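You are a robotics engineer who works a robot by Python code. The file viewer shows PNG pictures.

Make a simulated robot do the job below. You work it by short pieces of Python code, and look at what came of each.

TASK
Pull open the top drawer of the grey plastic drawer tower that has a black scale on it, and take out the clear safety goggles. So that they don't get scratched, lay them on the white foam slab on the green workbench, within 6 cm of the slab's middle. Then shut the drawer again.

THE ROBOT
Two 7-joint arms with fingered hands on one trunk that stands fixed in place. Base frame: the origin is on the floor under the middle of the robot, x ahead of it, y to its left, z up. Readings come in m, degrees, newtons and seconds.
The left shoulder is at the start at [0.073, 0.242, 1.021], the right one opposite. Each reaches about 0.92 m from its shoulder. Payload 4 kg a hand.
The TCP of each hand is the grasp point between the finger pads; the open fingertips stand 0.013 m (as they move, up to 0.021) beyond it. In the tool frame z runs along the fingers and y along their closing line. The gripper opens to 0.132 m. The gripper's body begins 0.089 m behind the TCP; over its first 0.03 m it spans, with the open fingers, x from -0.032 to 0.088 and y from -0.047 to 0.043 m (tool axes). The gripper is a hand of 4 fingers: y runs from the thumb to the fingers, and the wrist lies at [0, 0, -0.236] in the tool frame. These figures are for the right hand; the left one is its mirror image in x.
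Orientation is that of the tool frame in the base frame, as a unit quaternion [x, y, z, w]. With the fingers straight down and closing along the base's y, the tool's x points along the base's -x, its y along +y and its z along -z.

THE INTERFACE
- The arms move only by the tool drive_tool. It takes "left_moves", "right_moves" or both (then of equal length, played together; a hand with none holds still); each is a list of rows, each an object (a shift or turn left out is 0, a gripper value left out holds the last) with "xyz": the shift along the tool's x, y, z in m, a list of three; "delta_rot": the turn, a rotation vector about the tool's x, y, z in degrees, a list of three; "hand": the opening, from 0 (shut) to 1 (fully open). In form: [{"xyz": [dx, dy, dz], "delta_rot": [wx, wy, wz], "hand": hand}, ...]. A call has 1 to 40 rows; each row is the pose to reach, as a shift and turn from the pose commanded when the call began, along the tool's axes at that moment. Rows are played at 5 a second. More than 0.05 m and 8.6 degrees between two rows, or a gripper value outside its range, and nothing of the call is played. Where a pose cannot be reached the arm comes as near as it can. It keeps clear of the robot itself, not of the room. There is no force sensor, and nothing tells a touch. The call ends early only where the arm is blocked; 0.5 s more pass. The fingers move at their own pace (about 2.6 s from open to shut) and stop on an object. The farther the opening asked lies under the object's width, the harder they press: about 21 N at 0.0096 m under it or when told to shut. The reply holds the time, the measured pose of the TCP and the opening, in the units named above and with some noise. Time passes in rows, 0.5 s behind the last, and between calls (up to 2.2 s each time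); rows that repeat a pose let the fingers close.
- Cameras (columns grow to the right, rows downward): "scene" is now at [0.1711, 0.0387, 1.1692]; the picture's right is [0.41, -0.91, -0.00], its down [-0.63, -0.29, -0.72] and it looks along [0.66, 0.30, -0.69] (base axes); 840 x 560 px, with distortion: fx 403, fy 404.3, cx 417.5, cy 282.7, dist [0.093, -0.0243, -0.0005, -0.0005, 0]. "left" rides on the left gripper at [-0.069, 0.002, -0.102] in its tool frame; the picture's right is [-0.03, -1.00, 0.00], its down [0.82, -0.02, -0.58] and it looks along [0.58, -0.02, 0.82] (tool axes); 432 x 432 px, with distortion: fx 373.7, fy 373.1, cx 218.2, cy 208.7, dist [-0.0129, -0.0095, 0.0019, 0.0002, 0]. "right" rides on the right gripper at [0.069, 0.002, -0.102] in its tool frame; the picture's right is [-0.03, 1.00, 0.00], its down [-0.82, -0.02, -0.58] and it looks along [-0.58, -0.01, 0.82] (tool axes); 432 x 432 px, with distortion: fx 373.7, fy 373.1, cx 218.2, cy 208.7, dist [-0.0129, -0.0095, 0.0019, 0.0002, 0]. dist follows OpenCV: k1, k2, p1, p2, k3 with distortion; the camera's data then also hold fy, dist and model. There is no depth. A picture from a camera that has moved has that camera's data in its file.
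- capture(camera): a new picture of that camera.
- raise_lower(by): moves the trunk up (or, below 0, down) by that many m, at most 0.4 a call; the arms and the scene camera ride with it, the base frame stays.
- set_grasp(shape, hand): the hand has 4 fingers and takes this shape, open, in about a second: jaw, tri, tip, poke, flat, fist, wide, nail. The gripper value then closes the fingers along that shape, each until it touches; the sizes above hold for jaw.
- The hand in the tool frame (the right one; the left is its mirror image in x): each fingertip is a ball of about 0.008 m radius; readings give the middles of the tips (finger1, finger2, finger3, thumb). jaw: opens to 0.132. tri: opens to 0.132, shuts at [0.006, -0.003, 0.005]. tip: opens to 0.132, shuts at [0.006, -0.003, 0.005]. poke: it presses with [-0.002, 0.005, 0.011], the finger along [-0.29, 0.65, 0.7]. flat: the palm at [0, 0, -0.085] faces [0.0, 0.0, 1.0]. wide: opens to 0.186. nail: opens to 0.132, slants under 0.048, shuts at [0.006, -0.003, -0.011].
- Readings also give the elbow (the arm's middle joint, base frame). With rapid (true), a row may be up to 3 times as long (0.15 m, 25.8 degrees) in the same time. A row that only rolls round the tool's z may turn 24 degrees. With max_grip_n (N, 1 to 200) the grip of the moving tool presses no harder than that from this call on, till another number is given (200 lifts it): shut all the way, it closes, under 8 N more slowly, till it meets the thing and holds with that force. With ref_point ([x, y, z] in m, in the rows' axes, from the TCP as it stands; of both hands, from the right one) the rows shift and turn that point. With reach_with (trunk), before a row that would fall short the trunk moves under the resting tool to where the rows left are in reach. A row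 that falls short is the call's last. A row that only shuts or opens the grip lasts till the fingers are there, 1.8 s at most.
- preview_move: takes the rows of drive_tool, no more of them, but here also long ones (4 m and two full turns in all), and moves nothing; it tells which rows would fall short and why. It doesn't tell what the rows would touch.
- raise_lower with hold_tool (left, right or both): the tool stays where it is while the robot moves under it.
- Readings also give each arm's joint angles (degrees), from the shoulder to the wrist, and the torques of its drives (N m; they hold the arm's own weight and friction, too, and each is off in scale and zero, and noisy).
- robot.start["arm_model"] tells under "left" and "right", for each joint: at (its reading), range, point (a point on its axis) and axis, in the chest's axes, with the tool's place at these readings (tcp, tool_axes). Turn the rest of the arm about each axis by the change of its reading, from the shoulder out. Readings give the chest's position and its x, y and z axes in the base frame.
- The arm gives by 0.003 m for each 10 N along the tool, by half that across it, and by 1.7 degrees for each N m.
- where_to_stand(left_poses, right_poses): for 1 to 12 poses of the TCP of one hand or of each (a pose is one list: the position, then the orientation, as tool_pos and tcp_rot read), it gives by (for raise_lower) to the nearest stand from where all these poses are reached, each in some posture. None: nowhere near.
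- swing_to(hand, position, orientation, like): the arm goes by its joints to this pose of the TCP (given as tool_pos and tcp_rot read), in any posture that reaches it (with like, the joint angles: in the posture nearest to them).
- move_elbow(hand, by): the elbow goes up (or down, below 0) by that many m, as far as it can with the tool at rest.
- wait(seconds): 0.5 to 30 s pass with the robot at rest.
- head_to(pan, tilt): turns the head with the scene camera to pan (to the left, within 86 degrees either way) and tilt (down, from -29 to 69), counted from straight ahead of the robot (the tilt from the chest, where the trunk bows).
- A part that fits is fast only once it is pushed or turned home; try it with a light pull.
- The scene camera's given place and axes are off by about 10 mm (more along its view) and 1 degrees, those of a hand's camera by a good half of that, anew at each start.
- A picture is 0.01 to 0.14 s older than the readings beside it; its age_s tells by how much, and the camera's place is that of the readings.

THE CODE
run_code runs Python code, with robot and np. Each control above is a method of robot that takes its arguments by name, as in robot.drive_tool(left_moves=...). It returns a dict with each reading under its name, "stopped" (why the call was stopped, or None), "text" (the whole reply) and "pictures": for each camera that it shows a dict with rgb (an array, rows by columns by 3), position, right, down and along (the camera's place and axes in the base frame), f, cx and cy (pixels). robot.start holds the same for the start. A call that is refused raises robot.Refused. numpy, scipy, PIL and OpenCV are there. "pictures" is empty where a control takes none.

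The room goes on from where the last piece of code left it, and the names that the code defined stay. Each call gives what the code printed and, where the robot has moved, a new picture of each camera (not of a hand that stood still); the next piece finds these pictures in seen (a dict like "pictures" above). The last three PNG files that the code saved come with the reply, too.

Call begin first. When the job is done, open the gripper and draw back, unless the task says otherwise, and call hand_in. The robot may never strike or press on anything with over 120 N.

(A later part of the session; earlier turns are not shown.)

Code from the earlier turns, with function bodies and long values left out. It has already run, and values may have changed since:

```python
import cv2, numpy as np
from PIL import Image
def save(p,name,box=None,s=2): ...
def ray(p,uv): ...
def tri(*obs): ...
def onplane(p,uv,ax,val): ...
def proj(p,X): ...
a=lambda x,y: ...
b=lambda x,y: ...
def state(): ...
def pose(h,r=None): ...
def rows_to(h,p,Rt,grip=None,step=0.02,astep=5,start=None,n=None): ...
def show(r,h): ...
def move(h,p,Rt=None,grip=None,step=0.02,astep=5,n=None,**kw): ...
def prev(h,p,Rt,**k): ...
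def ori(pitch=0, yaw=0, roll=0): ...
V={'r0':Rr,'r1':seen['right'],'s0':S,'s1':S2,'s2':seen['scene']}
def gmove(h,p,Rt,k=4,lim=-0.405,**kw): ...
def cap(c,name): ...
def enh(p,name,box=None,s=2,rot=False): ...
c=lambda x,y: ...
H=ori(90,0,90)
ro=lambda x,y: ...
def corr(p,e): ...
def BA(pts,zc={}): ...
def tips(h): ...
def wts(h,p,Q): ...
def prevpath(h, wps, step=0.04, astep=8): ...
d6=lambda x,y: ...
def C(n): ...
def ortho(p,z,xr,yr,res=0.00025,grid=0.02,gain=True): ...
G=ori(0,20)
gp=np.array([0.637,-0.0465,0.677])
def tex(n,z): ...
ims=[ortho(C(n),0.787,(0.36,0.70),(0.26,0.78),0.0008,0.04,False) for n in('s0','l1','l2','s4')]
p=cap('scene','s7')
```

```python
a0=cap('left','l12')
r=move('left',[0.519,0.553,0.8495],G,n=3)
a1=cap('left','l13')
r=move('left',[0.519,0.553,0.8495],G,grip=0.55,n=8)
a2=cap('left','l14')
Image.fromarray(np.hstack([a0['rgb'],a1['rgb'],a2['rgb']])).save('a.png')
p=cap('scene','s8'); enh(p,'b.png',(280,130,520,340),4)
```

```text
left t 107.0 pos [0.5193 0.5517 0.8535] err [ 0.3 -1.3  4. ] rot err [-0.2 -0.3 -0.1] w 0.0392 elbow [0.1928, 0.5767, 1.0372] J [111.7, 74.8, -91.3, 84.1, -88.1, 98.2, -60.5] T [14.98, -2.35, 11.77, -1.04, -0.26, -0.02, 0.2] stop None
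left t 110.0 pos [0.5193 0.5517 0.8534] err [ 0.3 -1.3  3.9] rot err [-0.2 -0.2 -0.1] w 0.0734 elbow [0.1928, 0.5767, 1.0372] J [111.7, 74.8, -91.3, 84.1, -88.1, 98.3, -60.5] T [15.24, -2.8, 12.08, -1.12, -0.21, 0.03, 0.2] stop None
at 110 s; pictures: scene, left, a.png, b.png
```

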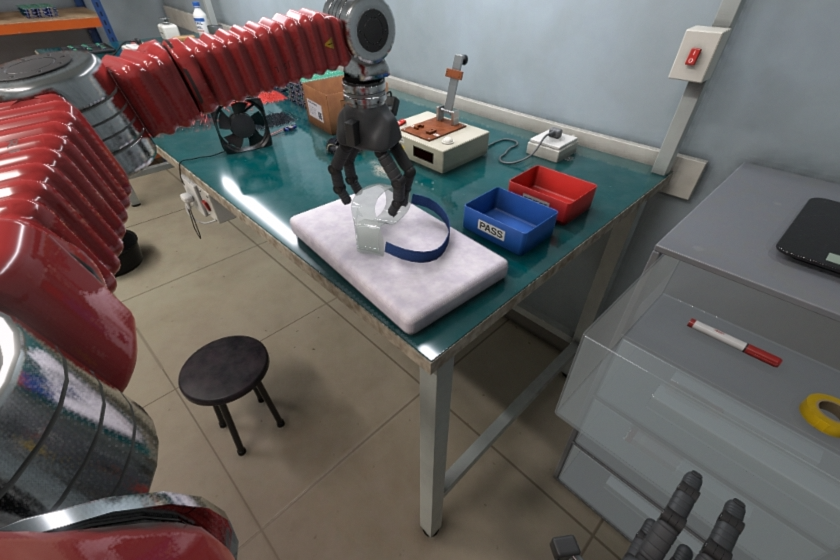

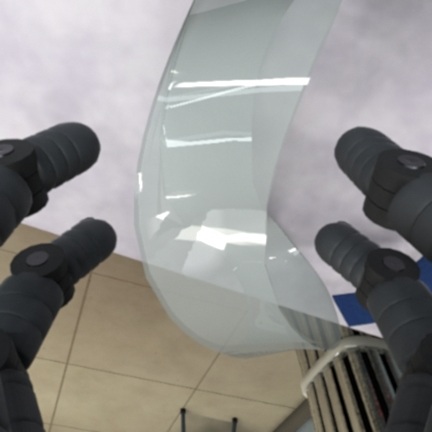

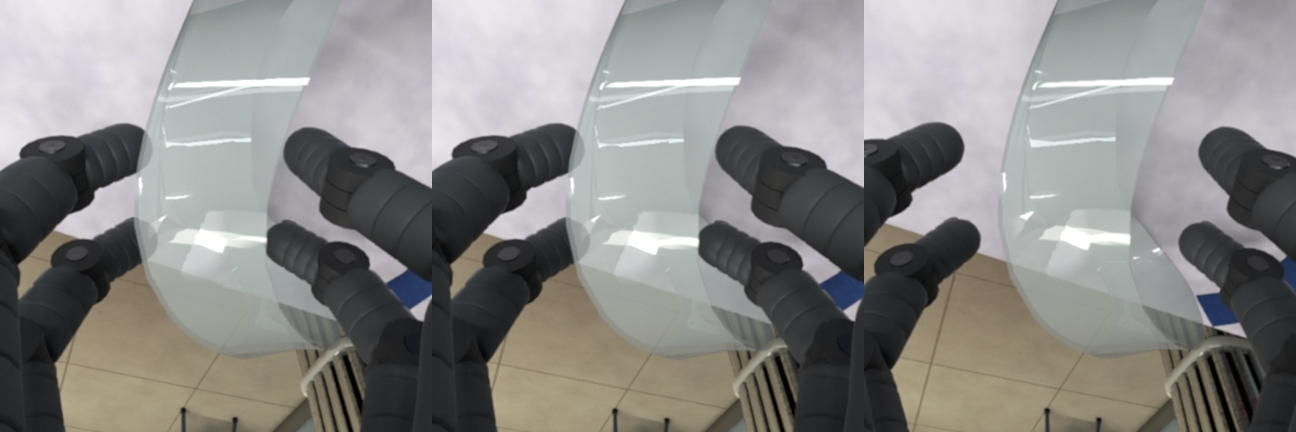

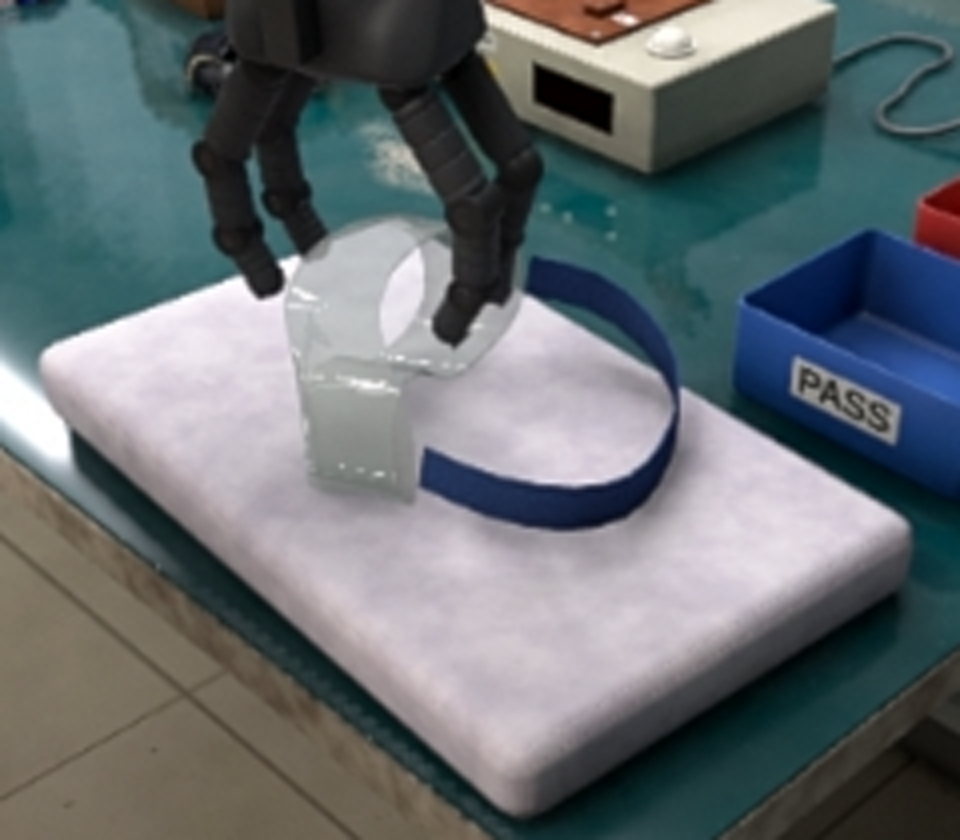

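```python
r=move('left',[0.519,0.553,0.95],G,step=0.012)
r=move('left',[0.56,0.53,1.0],ori(24,0),grip=1.0,step=0.015,astep=4)
p=cap('left','l15')
im=ortho(C('l15'),0.84,(0.38,0.68),(0.34,0.70),0.0004,0.04,False)
cv2.circle(im,(int((0.70-0.520)/0.0004),int((0.68-0.524)/0.0004)),int(0.06/0.0004),(0,255,0),2)
Image.fromarray(im).save('a.png')
```

```text
left t 112.3 pos [0.5182 0.5528 0.9512] err [-0.8 -0.2  1.2] rot err [-0.3 -0.2 -0.1] w 0.0734 elbow [0.2146, 0.5648, 1.0646] J [119.4, 70.5, -85.5, 78.0, -88.3, 111.6, -61.8] T [15.89, -5.04, 10.69, -0.56, -0.26, 0.01, 0.13] stop None
left t 114.2 pos [0.5589 0.5296 1.002 ] err [-1.1 -0.4  2. ] rot err [-0.3 -0.1 -0.1] w 0.1309 elbow [0.1788, 0.5768, 1.0634] J [120.3, 76.3, -79.4, 90.3, -91.1, 95.1, -76.1] T [12.75, -4.13, 11.21, -0.41, -0.22, -0.4, 0.15] stop None
at 114 s; pictures: scene, left, a.png
```

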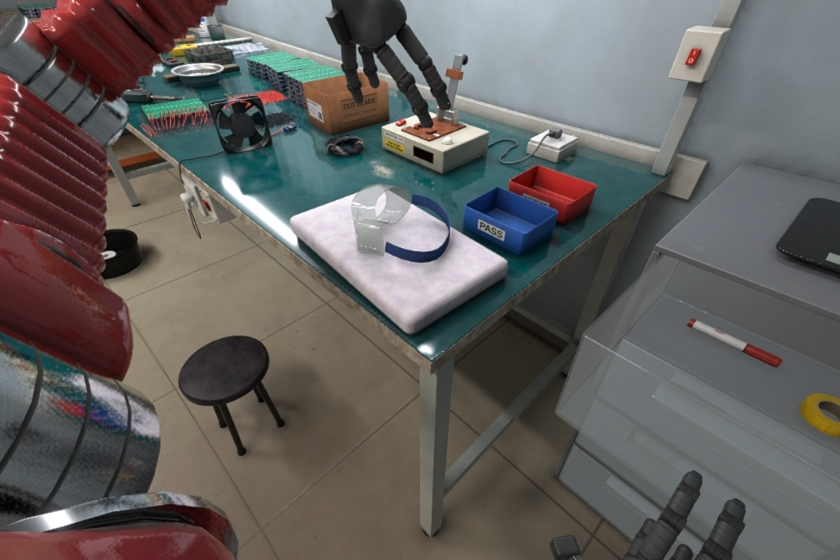

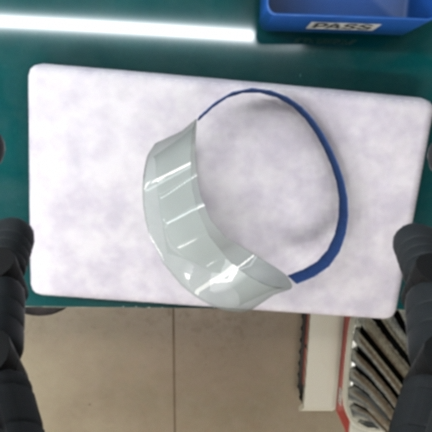

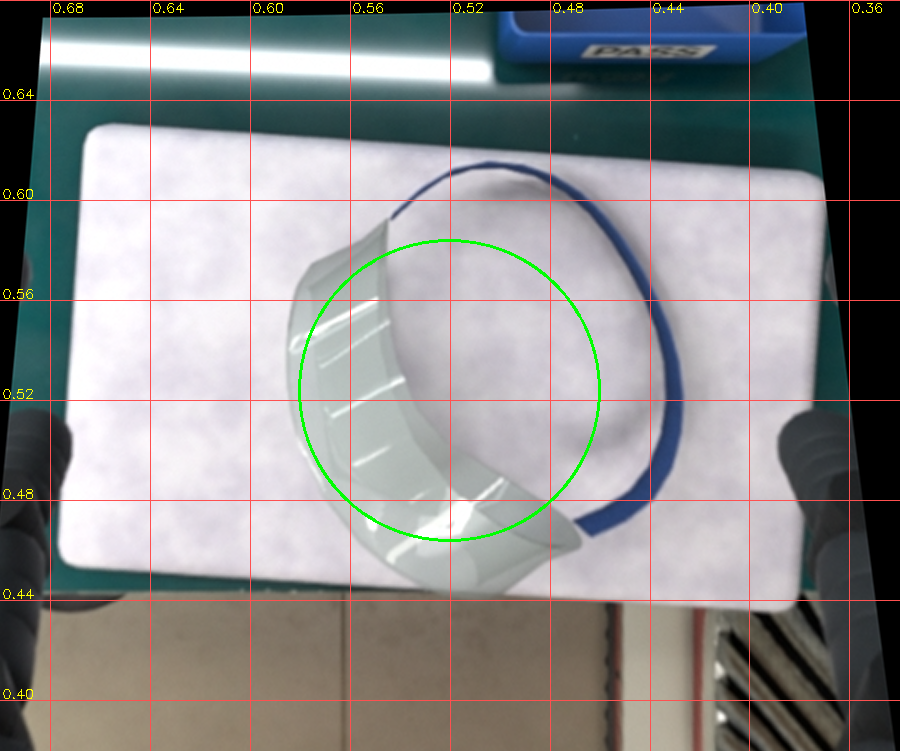

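```python
robot.head_to(pan=0,tilt=45)
r=gmove('right',[0.492,-0.02,0.7695],H,3,grip=0.0,max_grip_n=8)
r=move('right',[0.505,-0.02,0.7695],H,grip=0.0,n=5)
print(tips('right'))
p=cap('right','r15'); enh(p,'a.png',None,2)
```

```text
right t 116.6 pos [ 0.4889 -0.0127  0.707 ] err [-1.7667  0.6333  0.5   ] rot err [0.1 0.3 0.1] w 0.094 elbow [0.2718, -0.3364, 0.7431] J [47.8, 20.6, -96.1, 113.2, -56.0, -96.2, 91.2] T [7.89, -1.48, 4.68, 6.87, -0.61, -0.05, 0.15] stop None
right t 117.8 pos [ 0.4902 -0.0153  0.7378] err [-1.1333  1.3667 -0.2   ] rot err [ 0.1  0.3 -0.1] w 0.0618 elbow [0.2798, -0.3399, 0.7538] J [49.6, 21.3, -95.2, 117.7, -54.2, -97.7, 87.9] T [6.47, -1.52, 4.34, 6.78, -0.66, -0.05, 0.18] stop None
right t 119.0 pos [ 0.4919 -0.017   0.7685] err [-0.1  3.  -1. ] rot err [0.1 0.3 0.1] w 0.024 elbow [0.291, -0.342, 0.7573] J [51.6, 21.6, -93.4, 122.7, -52.1, -99.4, 83.5] T [7.23, -0.29, 4.84, 6.79, -0.63, 0.13, 0.2] stop None
right t 120.8 pos [ 0.5051 -0.0188  0.7681] err [ 0.1  1.2 -1.4] rot err [ 0.1  0.2 -0.1] w 0.0 elbow [0.2913, -0.3414, 0.7618] J [52.1, 21.8, -92.2, 121.2, -51.0, -97.6, 84.2] T [7.41, -0.53, 4.98, 7.65, -0.65, 0.05, 0.23] stop None
[[ 0.5103 -0.0006  0.7737]
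 [ 0.5109 -0.0367  0.7737]
 [ 0.5113 -0.037   0.7633]
 [ 0.51   -0.0007  0.762 ]]
at 121 s; pictures: scene, right, a.png
```

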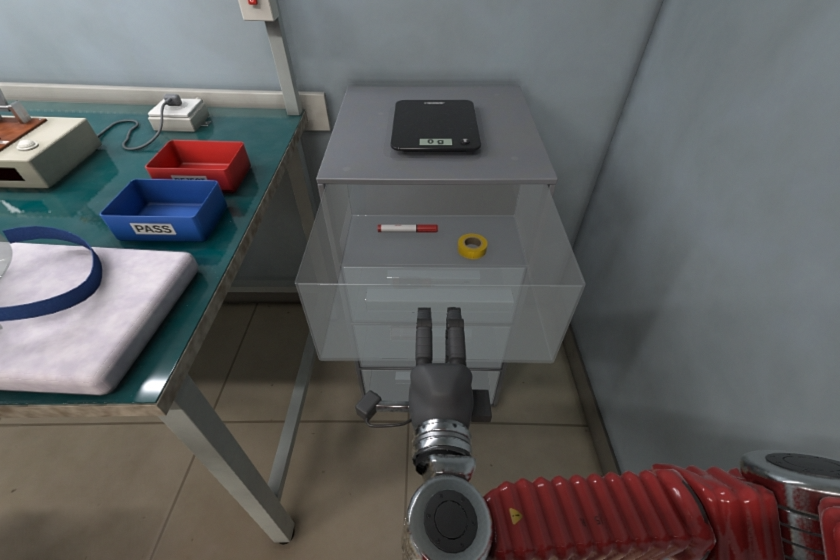

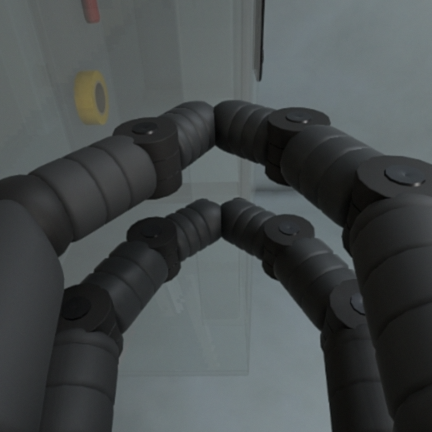

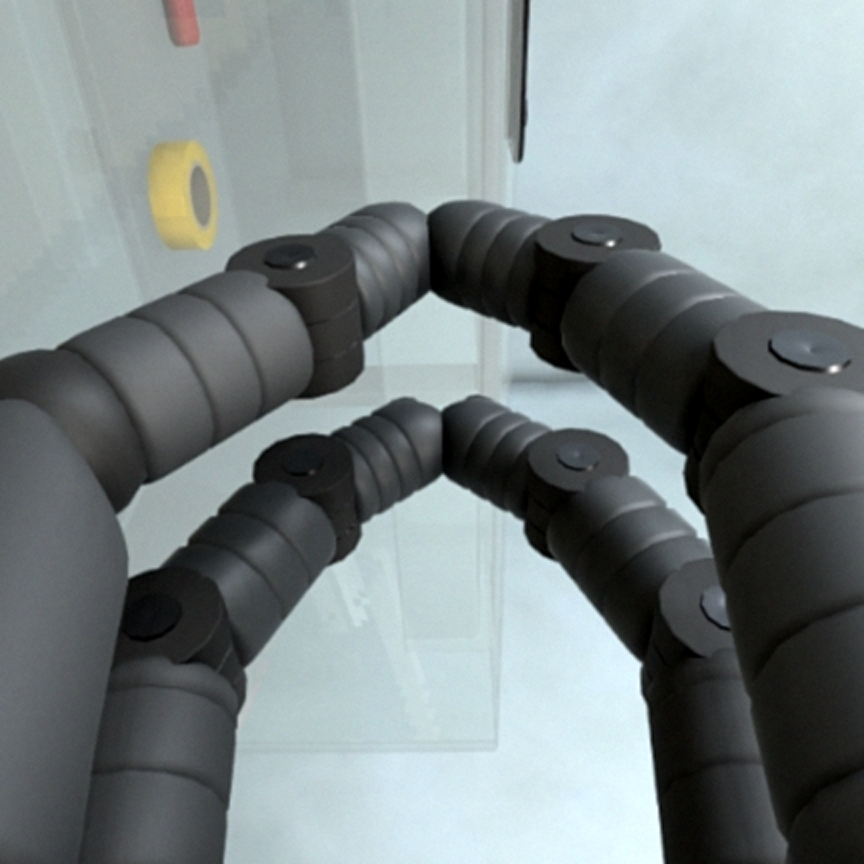

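```python
r=move('right',[0.535,-0.02,0.7695],H,step=0.004)
for x in (0.59,0.645,0.70,0.745):
    r=move('right',[x,-0.02,0.7695],H,step=0.007)
    if abs(r['right_tool_pos'][0]-x)>0.006 or r['stopped'] or r['right_elbow'][1]<-0.41: print('halt'); break
print(tips('right'))
p=cap('right','r16'); enh(p,'a.png',None,2.5)
```

```text
right t 122.7 pos [ 0.5326 -0.0184  0.7689] err [-2.4  1.6 -0.6] rot err [0.2 0.2 0.1] w 0.0 elbow [0.3016, -0.3454, 0.7692] J [54.3, 22.0, -90.4, 118.5, -47.8, -94.6, 85.7] T [8.98, 0.69, 6.34, 6.47, -0.63, -0.18, 0.09] stop None
right t 124.7 pos [ 0.5886 -0.0193  0.7691] err [-1.4  0.7 -0.4] rot err [ 0.2  0.1 -0.1] w 0.0 elbow [0.3187, -0.3436, 0.7813] J [57.1, 21.6, -86.8, 111.1, -43.4, -87.6, 88.4] T [9.75, -0.16, 6.52, 4.85, -0.46, 0.16, 0.03] stop None
right t 126.7 pos [ 0.6427 -0.0186  0.7686] err [-2.3  1.4 -0.9] rot err [ 0.1  0.2 -0.1] w 0.0 elbow [0.336, -0.338, 0.7987] J [61.1, 20.5, -85.2, 103.0, -39.4, -81.3, 91.4] T [11.62, 0.12, 6.7, 4.35, -0.57, -0.25, 0.1] stop None
right t 128.7 pos [ 0.6977 -0.019   0.7701] err [-2.3  1.   0.6] rot err [ 0.1  0.2 -0.1] w 0.0 elbow [0.3458, -0.3211, 0.8117] J [63.8, 18.1, -83.0, 93.0, -37.2, -74.0, 93.9] T [11.47, -1.29, 6.79, 4.37, -0.51, -0.09, 0.2] stop None
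right t 130.3 pos [ 0.7439 -0.0201  0.7686] err [-1.1 -0.1 -0.9] rot err [ 0.1  0.2 -0.1] w 0.0 elbow [0.3591, -0.3063, 0.823] J [66.3, 15.4, -82.0, 83.5, -36.0, -67.7, 96.4] T [13.06, -0.85, 6.92, 4.23, -0.41, -0.06, 0.06] stop None
[[ 0.7489 -0.0021  0.7721]
 [ 0.7485 -0.0375  0.7733]
 [ 0.7489 -0.038   0.7637]
 [ 0.7488 -0.002   0.7625]]
at 130 s; pictures: scene, right, a.png
```

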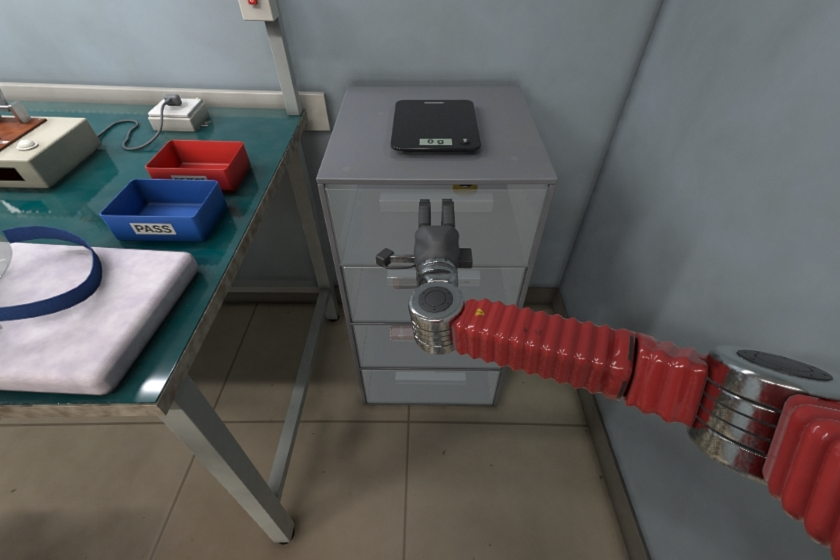

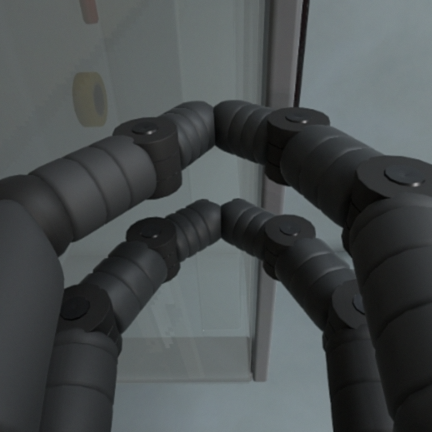

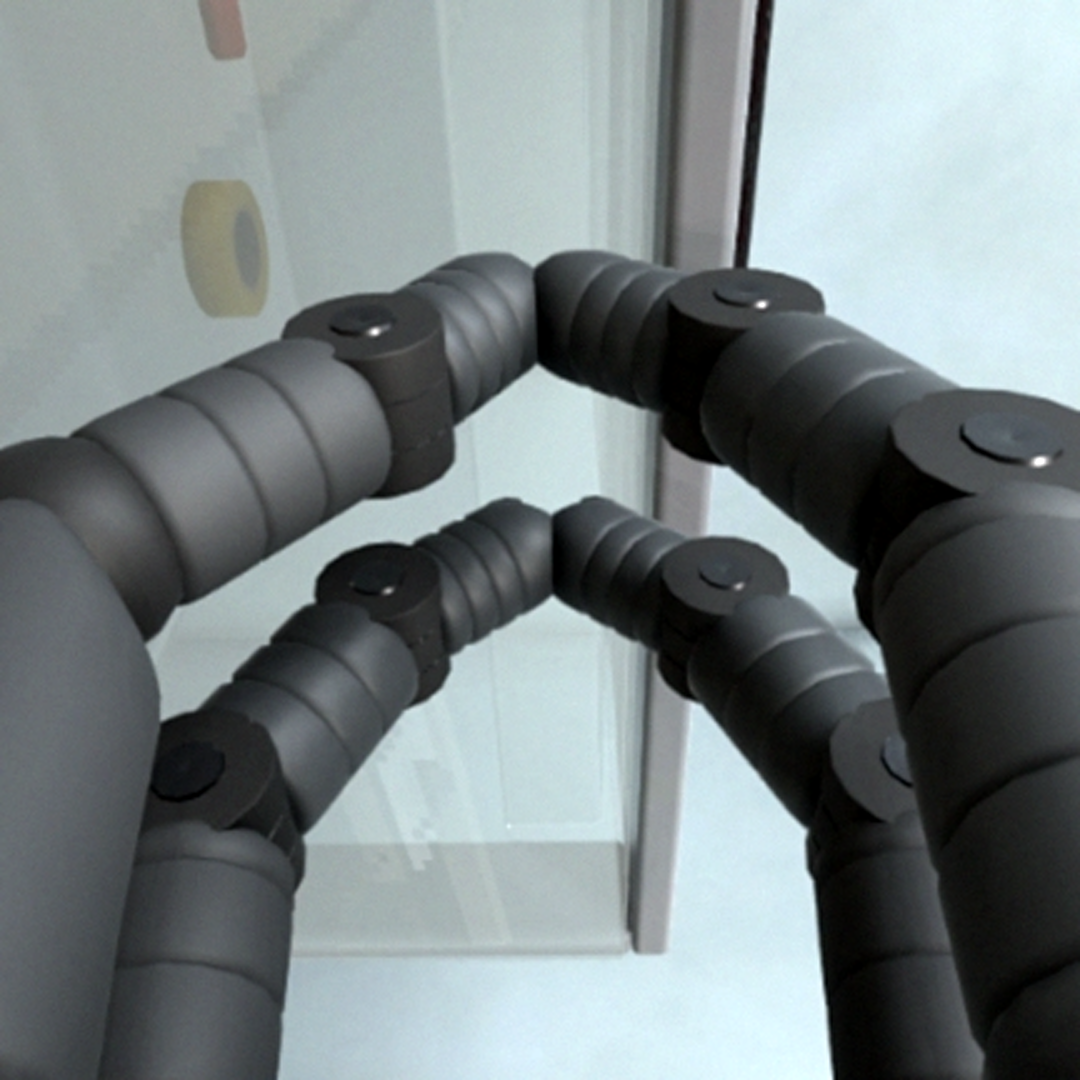

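```python
print('drawer edge',onplane(C('r16'),b(628,953),1,-0.2146),'frame',onplane(C('r16'),b(666,953),1,-0.228))
ims=[]
for i,x in enumerate((0.755,0.759,0.762,0.765)):
    r=move('right',[x,-0.02,0.7695],H,n=4)
    p=cap('right','rc%d'%i); ims.append(cv2.resize(p['rgb'][310:420,180:290],None,fx=5,fy=5,interpolation=cv2.INTER_CUBIC))
    if x-r['right_tool_pos'][0]>0.004: print('at stop'); break
while len(ims)<4: ims.append(ims[-1]*0)
Image.fromarray(np.clip(np.vstack([np.hstack(ims[:2]),np.hstack(ims[2:])])*2.0,0,255).astype(np.uint8)).save('a.png')
```

```text
drawer edge [ 0.7891 -0.2146  0.7861] frame [ 0.7963 -0.228   0.7985]
right t 131.4 pos [ 0.7543 -0.0184  0.7695] err [-0.7  1.6  0. ] rot err [ 0.1  0.2 -0.1] w 0.0 elbow [0.3613, -0.3036, 0.8245] J [66.8, 14.6, -81.5, 81.2, -35.9, -66.1, 96.8] T [13.24, -1.22, 7.43, 4.43, -0.57, -0.17, 0.06] stop None
right t 132.5 pos [ 0.756  -0.0188  0.7701] err [-3.   1.2  0.6] rot err [ 0.2  0.3 -0.1] w 0.0 elbow [0.3613, -0.3036, 0.8245] J [66.8, 14.6, -81.4, 81.1, -35.7, -65.8, 96.7] T [14.53, 0.17, 7.3, 2.53, -0.88, -0.25, 0.14] stop None
right t 133.5 pos [ 0.7562 -0.0187  0.77  ] err [-5.8  1.3  0.5] rot err [ 0.1  0.2 -0.1] w 0.0 elbow [0.3627, -0.3046, 0.8233] J [66.8, 14.5, -81.3, 80.7, -35.9, -65.7, 96.9] T [15.08, 1.05, 8.79, 0.85, -0.59, 0.41, 0.13] stop None
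at stop
at 134 s; pictures: scene, right, a.png
```

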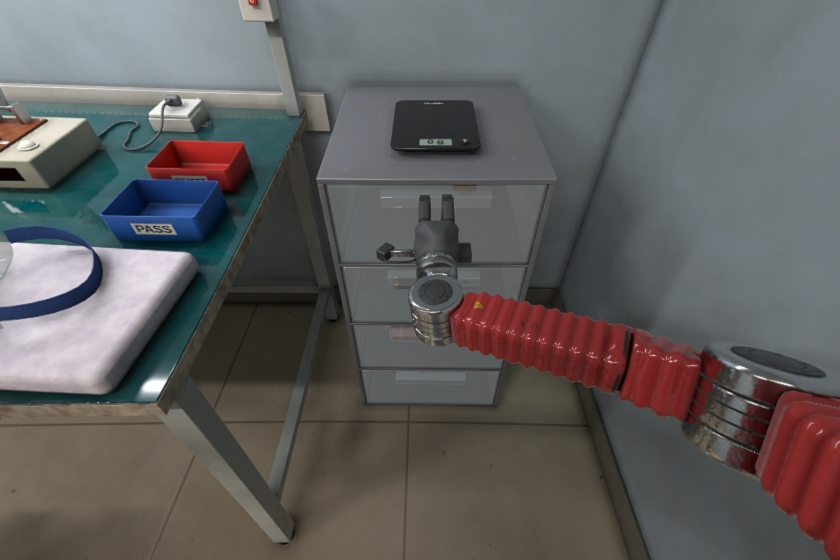

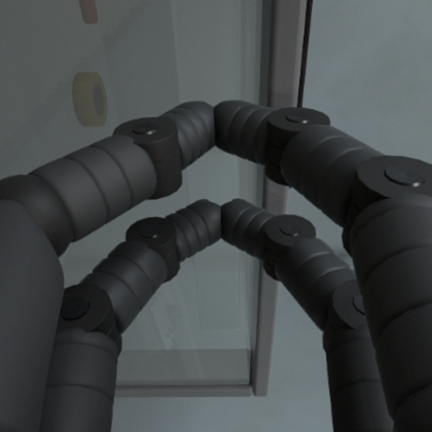

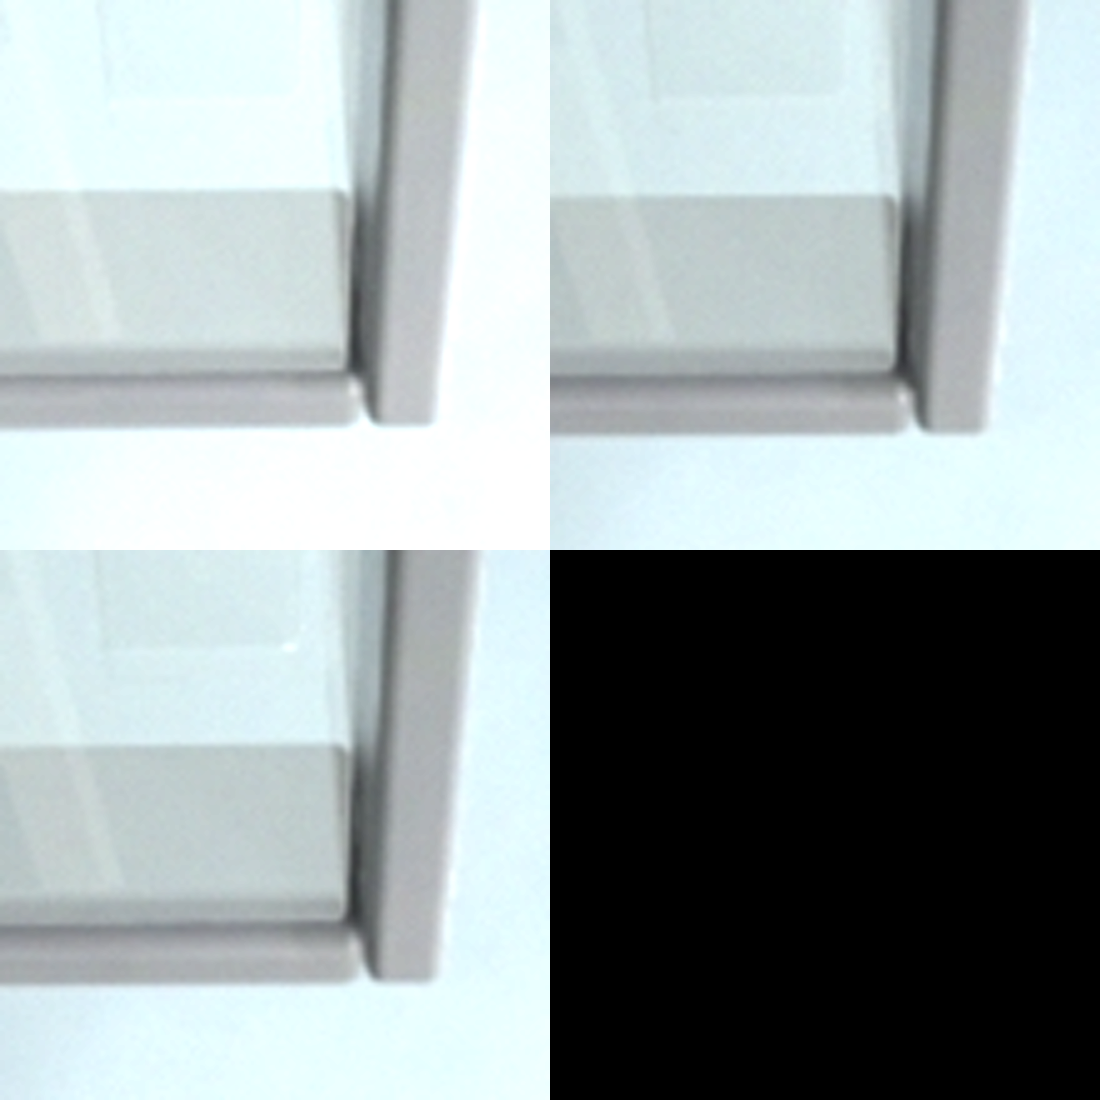

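```python
r=move('right',[0.70,-0.02,0.767],H,step=0.012)
r=move('right',[0.66,-0.02,0.765],H,grip=1.0,n=12)
p=cap('right','rend')
A_=V['r6']['rgb'];B_=p['rgb']
im=np.hstack([A_[150:320,150:300],B_[150:320,150:300]])
Image.fromarray(np.clip(cv2.resize(im,None,fx=4,fy=4,interpolation=cv2.INTER_CUBIC)*2.0,0,255).astype(np.uint8)).save('a.png')
r=move('right',[0.56,-0.03,0.73],H,step=0.015)
robot.head_to(pan=24.5,tilt=43.7)
robot.wait(seconds=2)
p=cap('scene','send')
Image.fromarray(np.vstack([V['s0']['rgb'],p['rgb']])).save('b.png')
```

```text
right t 135.2 pos [ 0.6995 -0.0209  0.7663] err [-0.5 -0.9 -0.7] rot err [0.  0.2 0. ] w 0.0 elbow [0.3472, -0.324, 0.8135] J [64.0, 18.3, -83.4, 92.8, -37.1, -73.8, 94.4] T [11.5, -0.48, 6.25, 5.16, -0.69, -0.13, 0.19] stop None
right t 137.9 pos [ 0.6606 -0.0196  0.7648] err [ 0.6  0.4 -0.2] rot err [0.  0.2 0. ] w 0.1319 elbow [0.3356, -0.3319, 0.8011] J [61.5, 19.8, -84.8, 99.7, -39.1, -79.0, 92.7] T [10.34, -0.53, 6.12, 5.18, -0.73, -0.13, 0.22] stop None
right t 140.0 pos [ 0.5601 -0.0285  0.7301] err [0.1 1.5 0.1] rot err [0.  0.2 0. ] w 0.1319 elbow [0.2943, -0.3509, 0.7696] J [53.5, 23.4, -90.6, 111.1, -48.5, -88.9, 92.3] T [8.62, -0.41, 4.61, 6.34, -0.64, -0.08, 0.16] stop None
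at 143 s; pictures: scene, right, a.png, b.png
```

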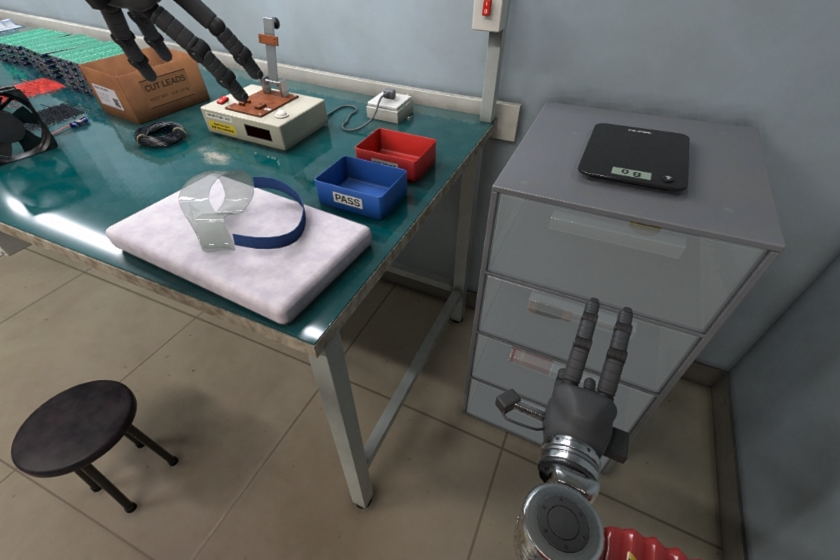

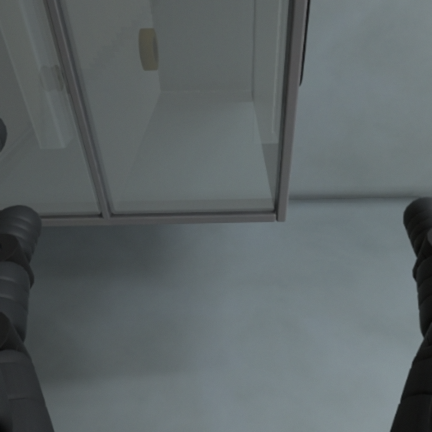

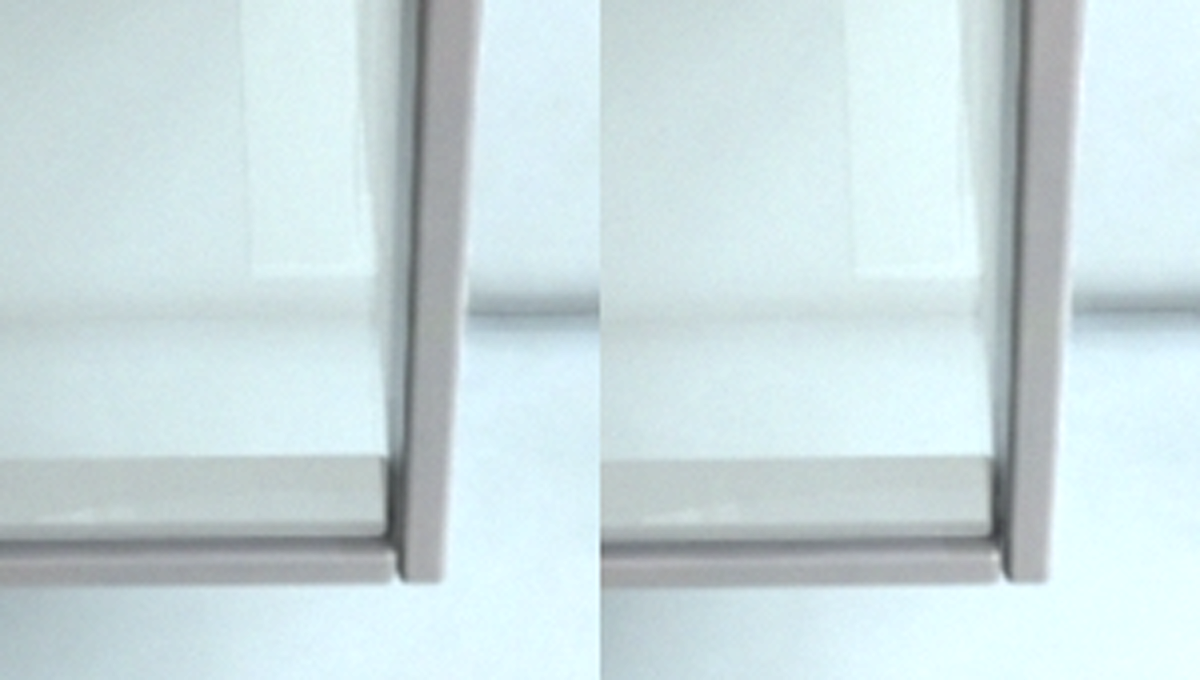

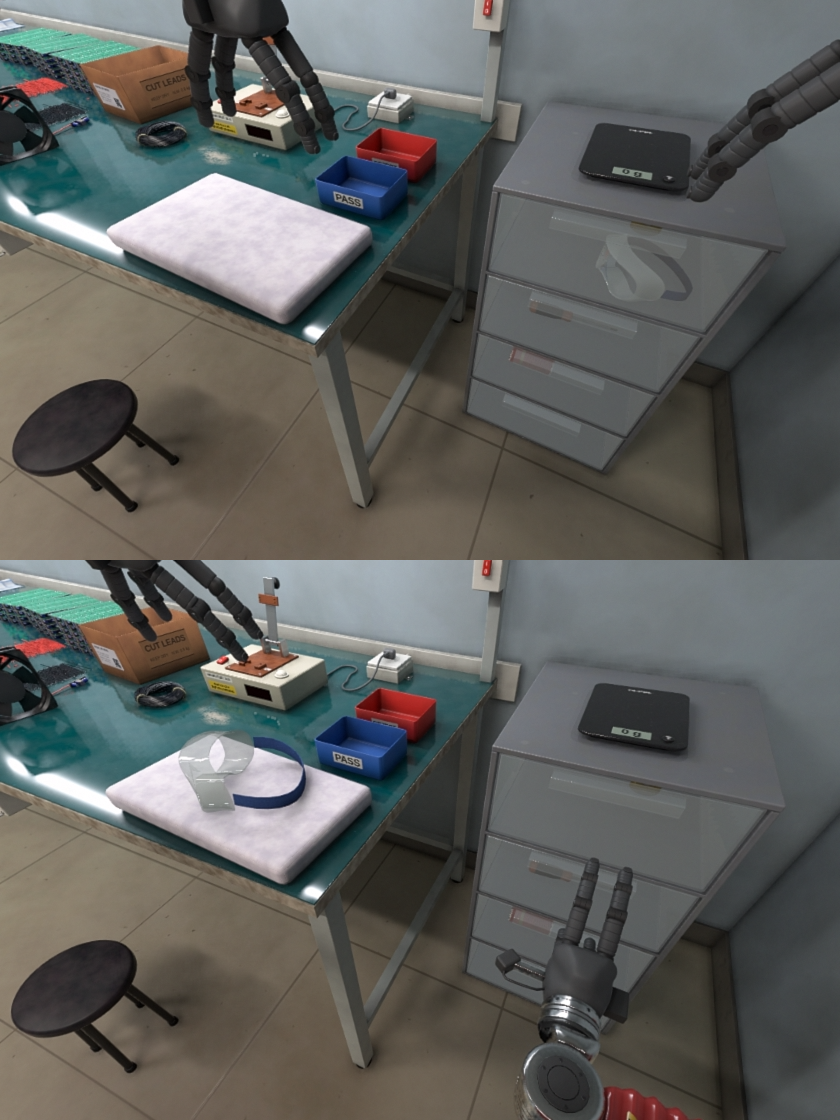

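Request:
hand_in()

```text
Handed in.
```

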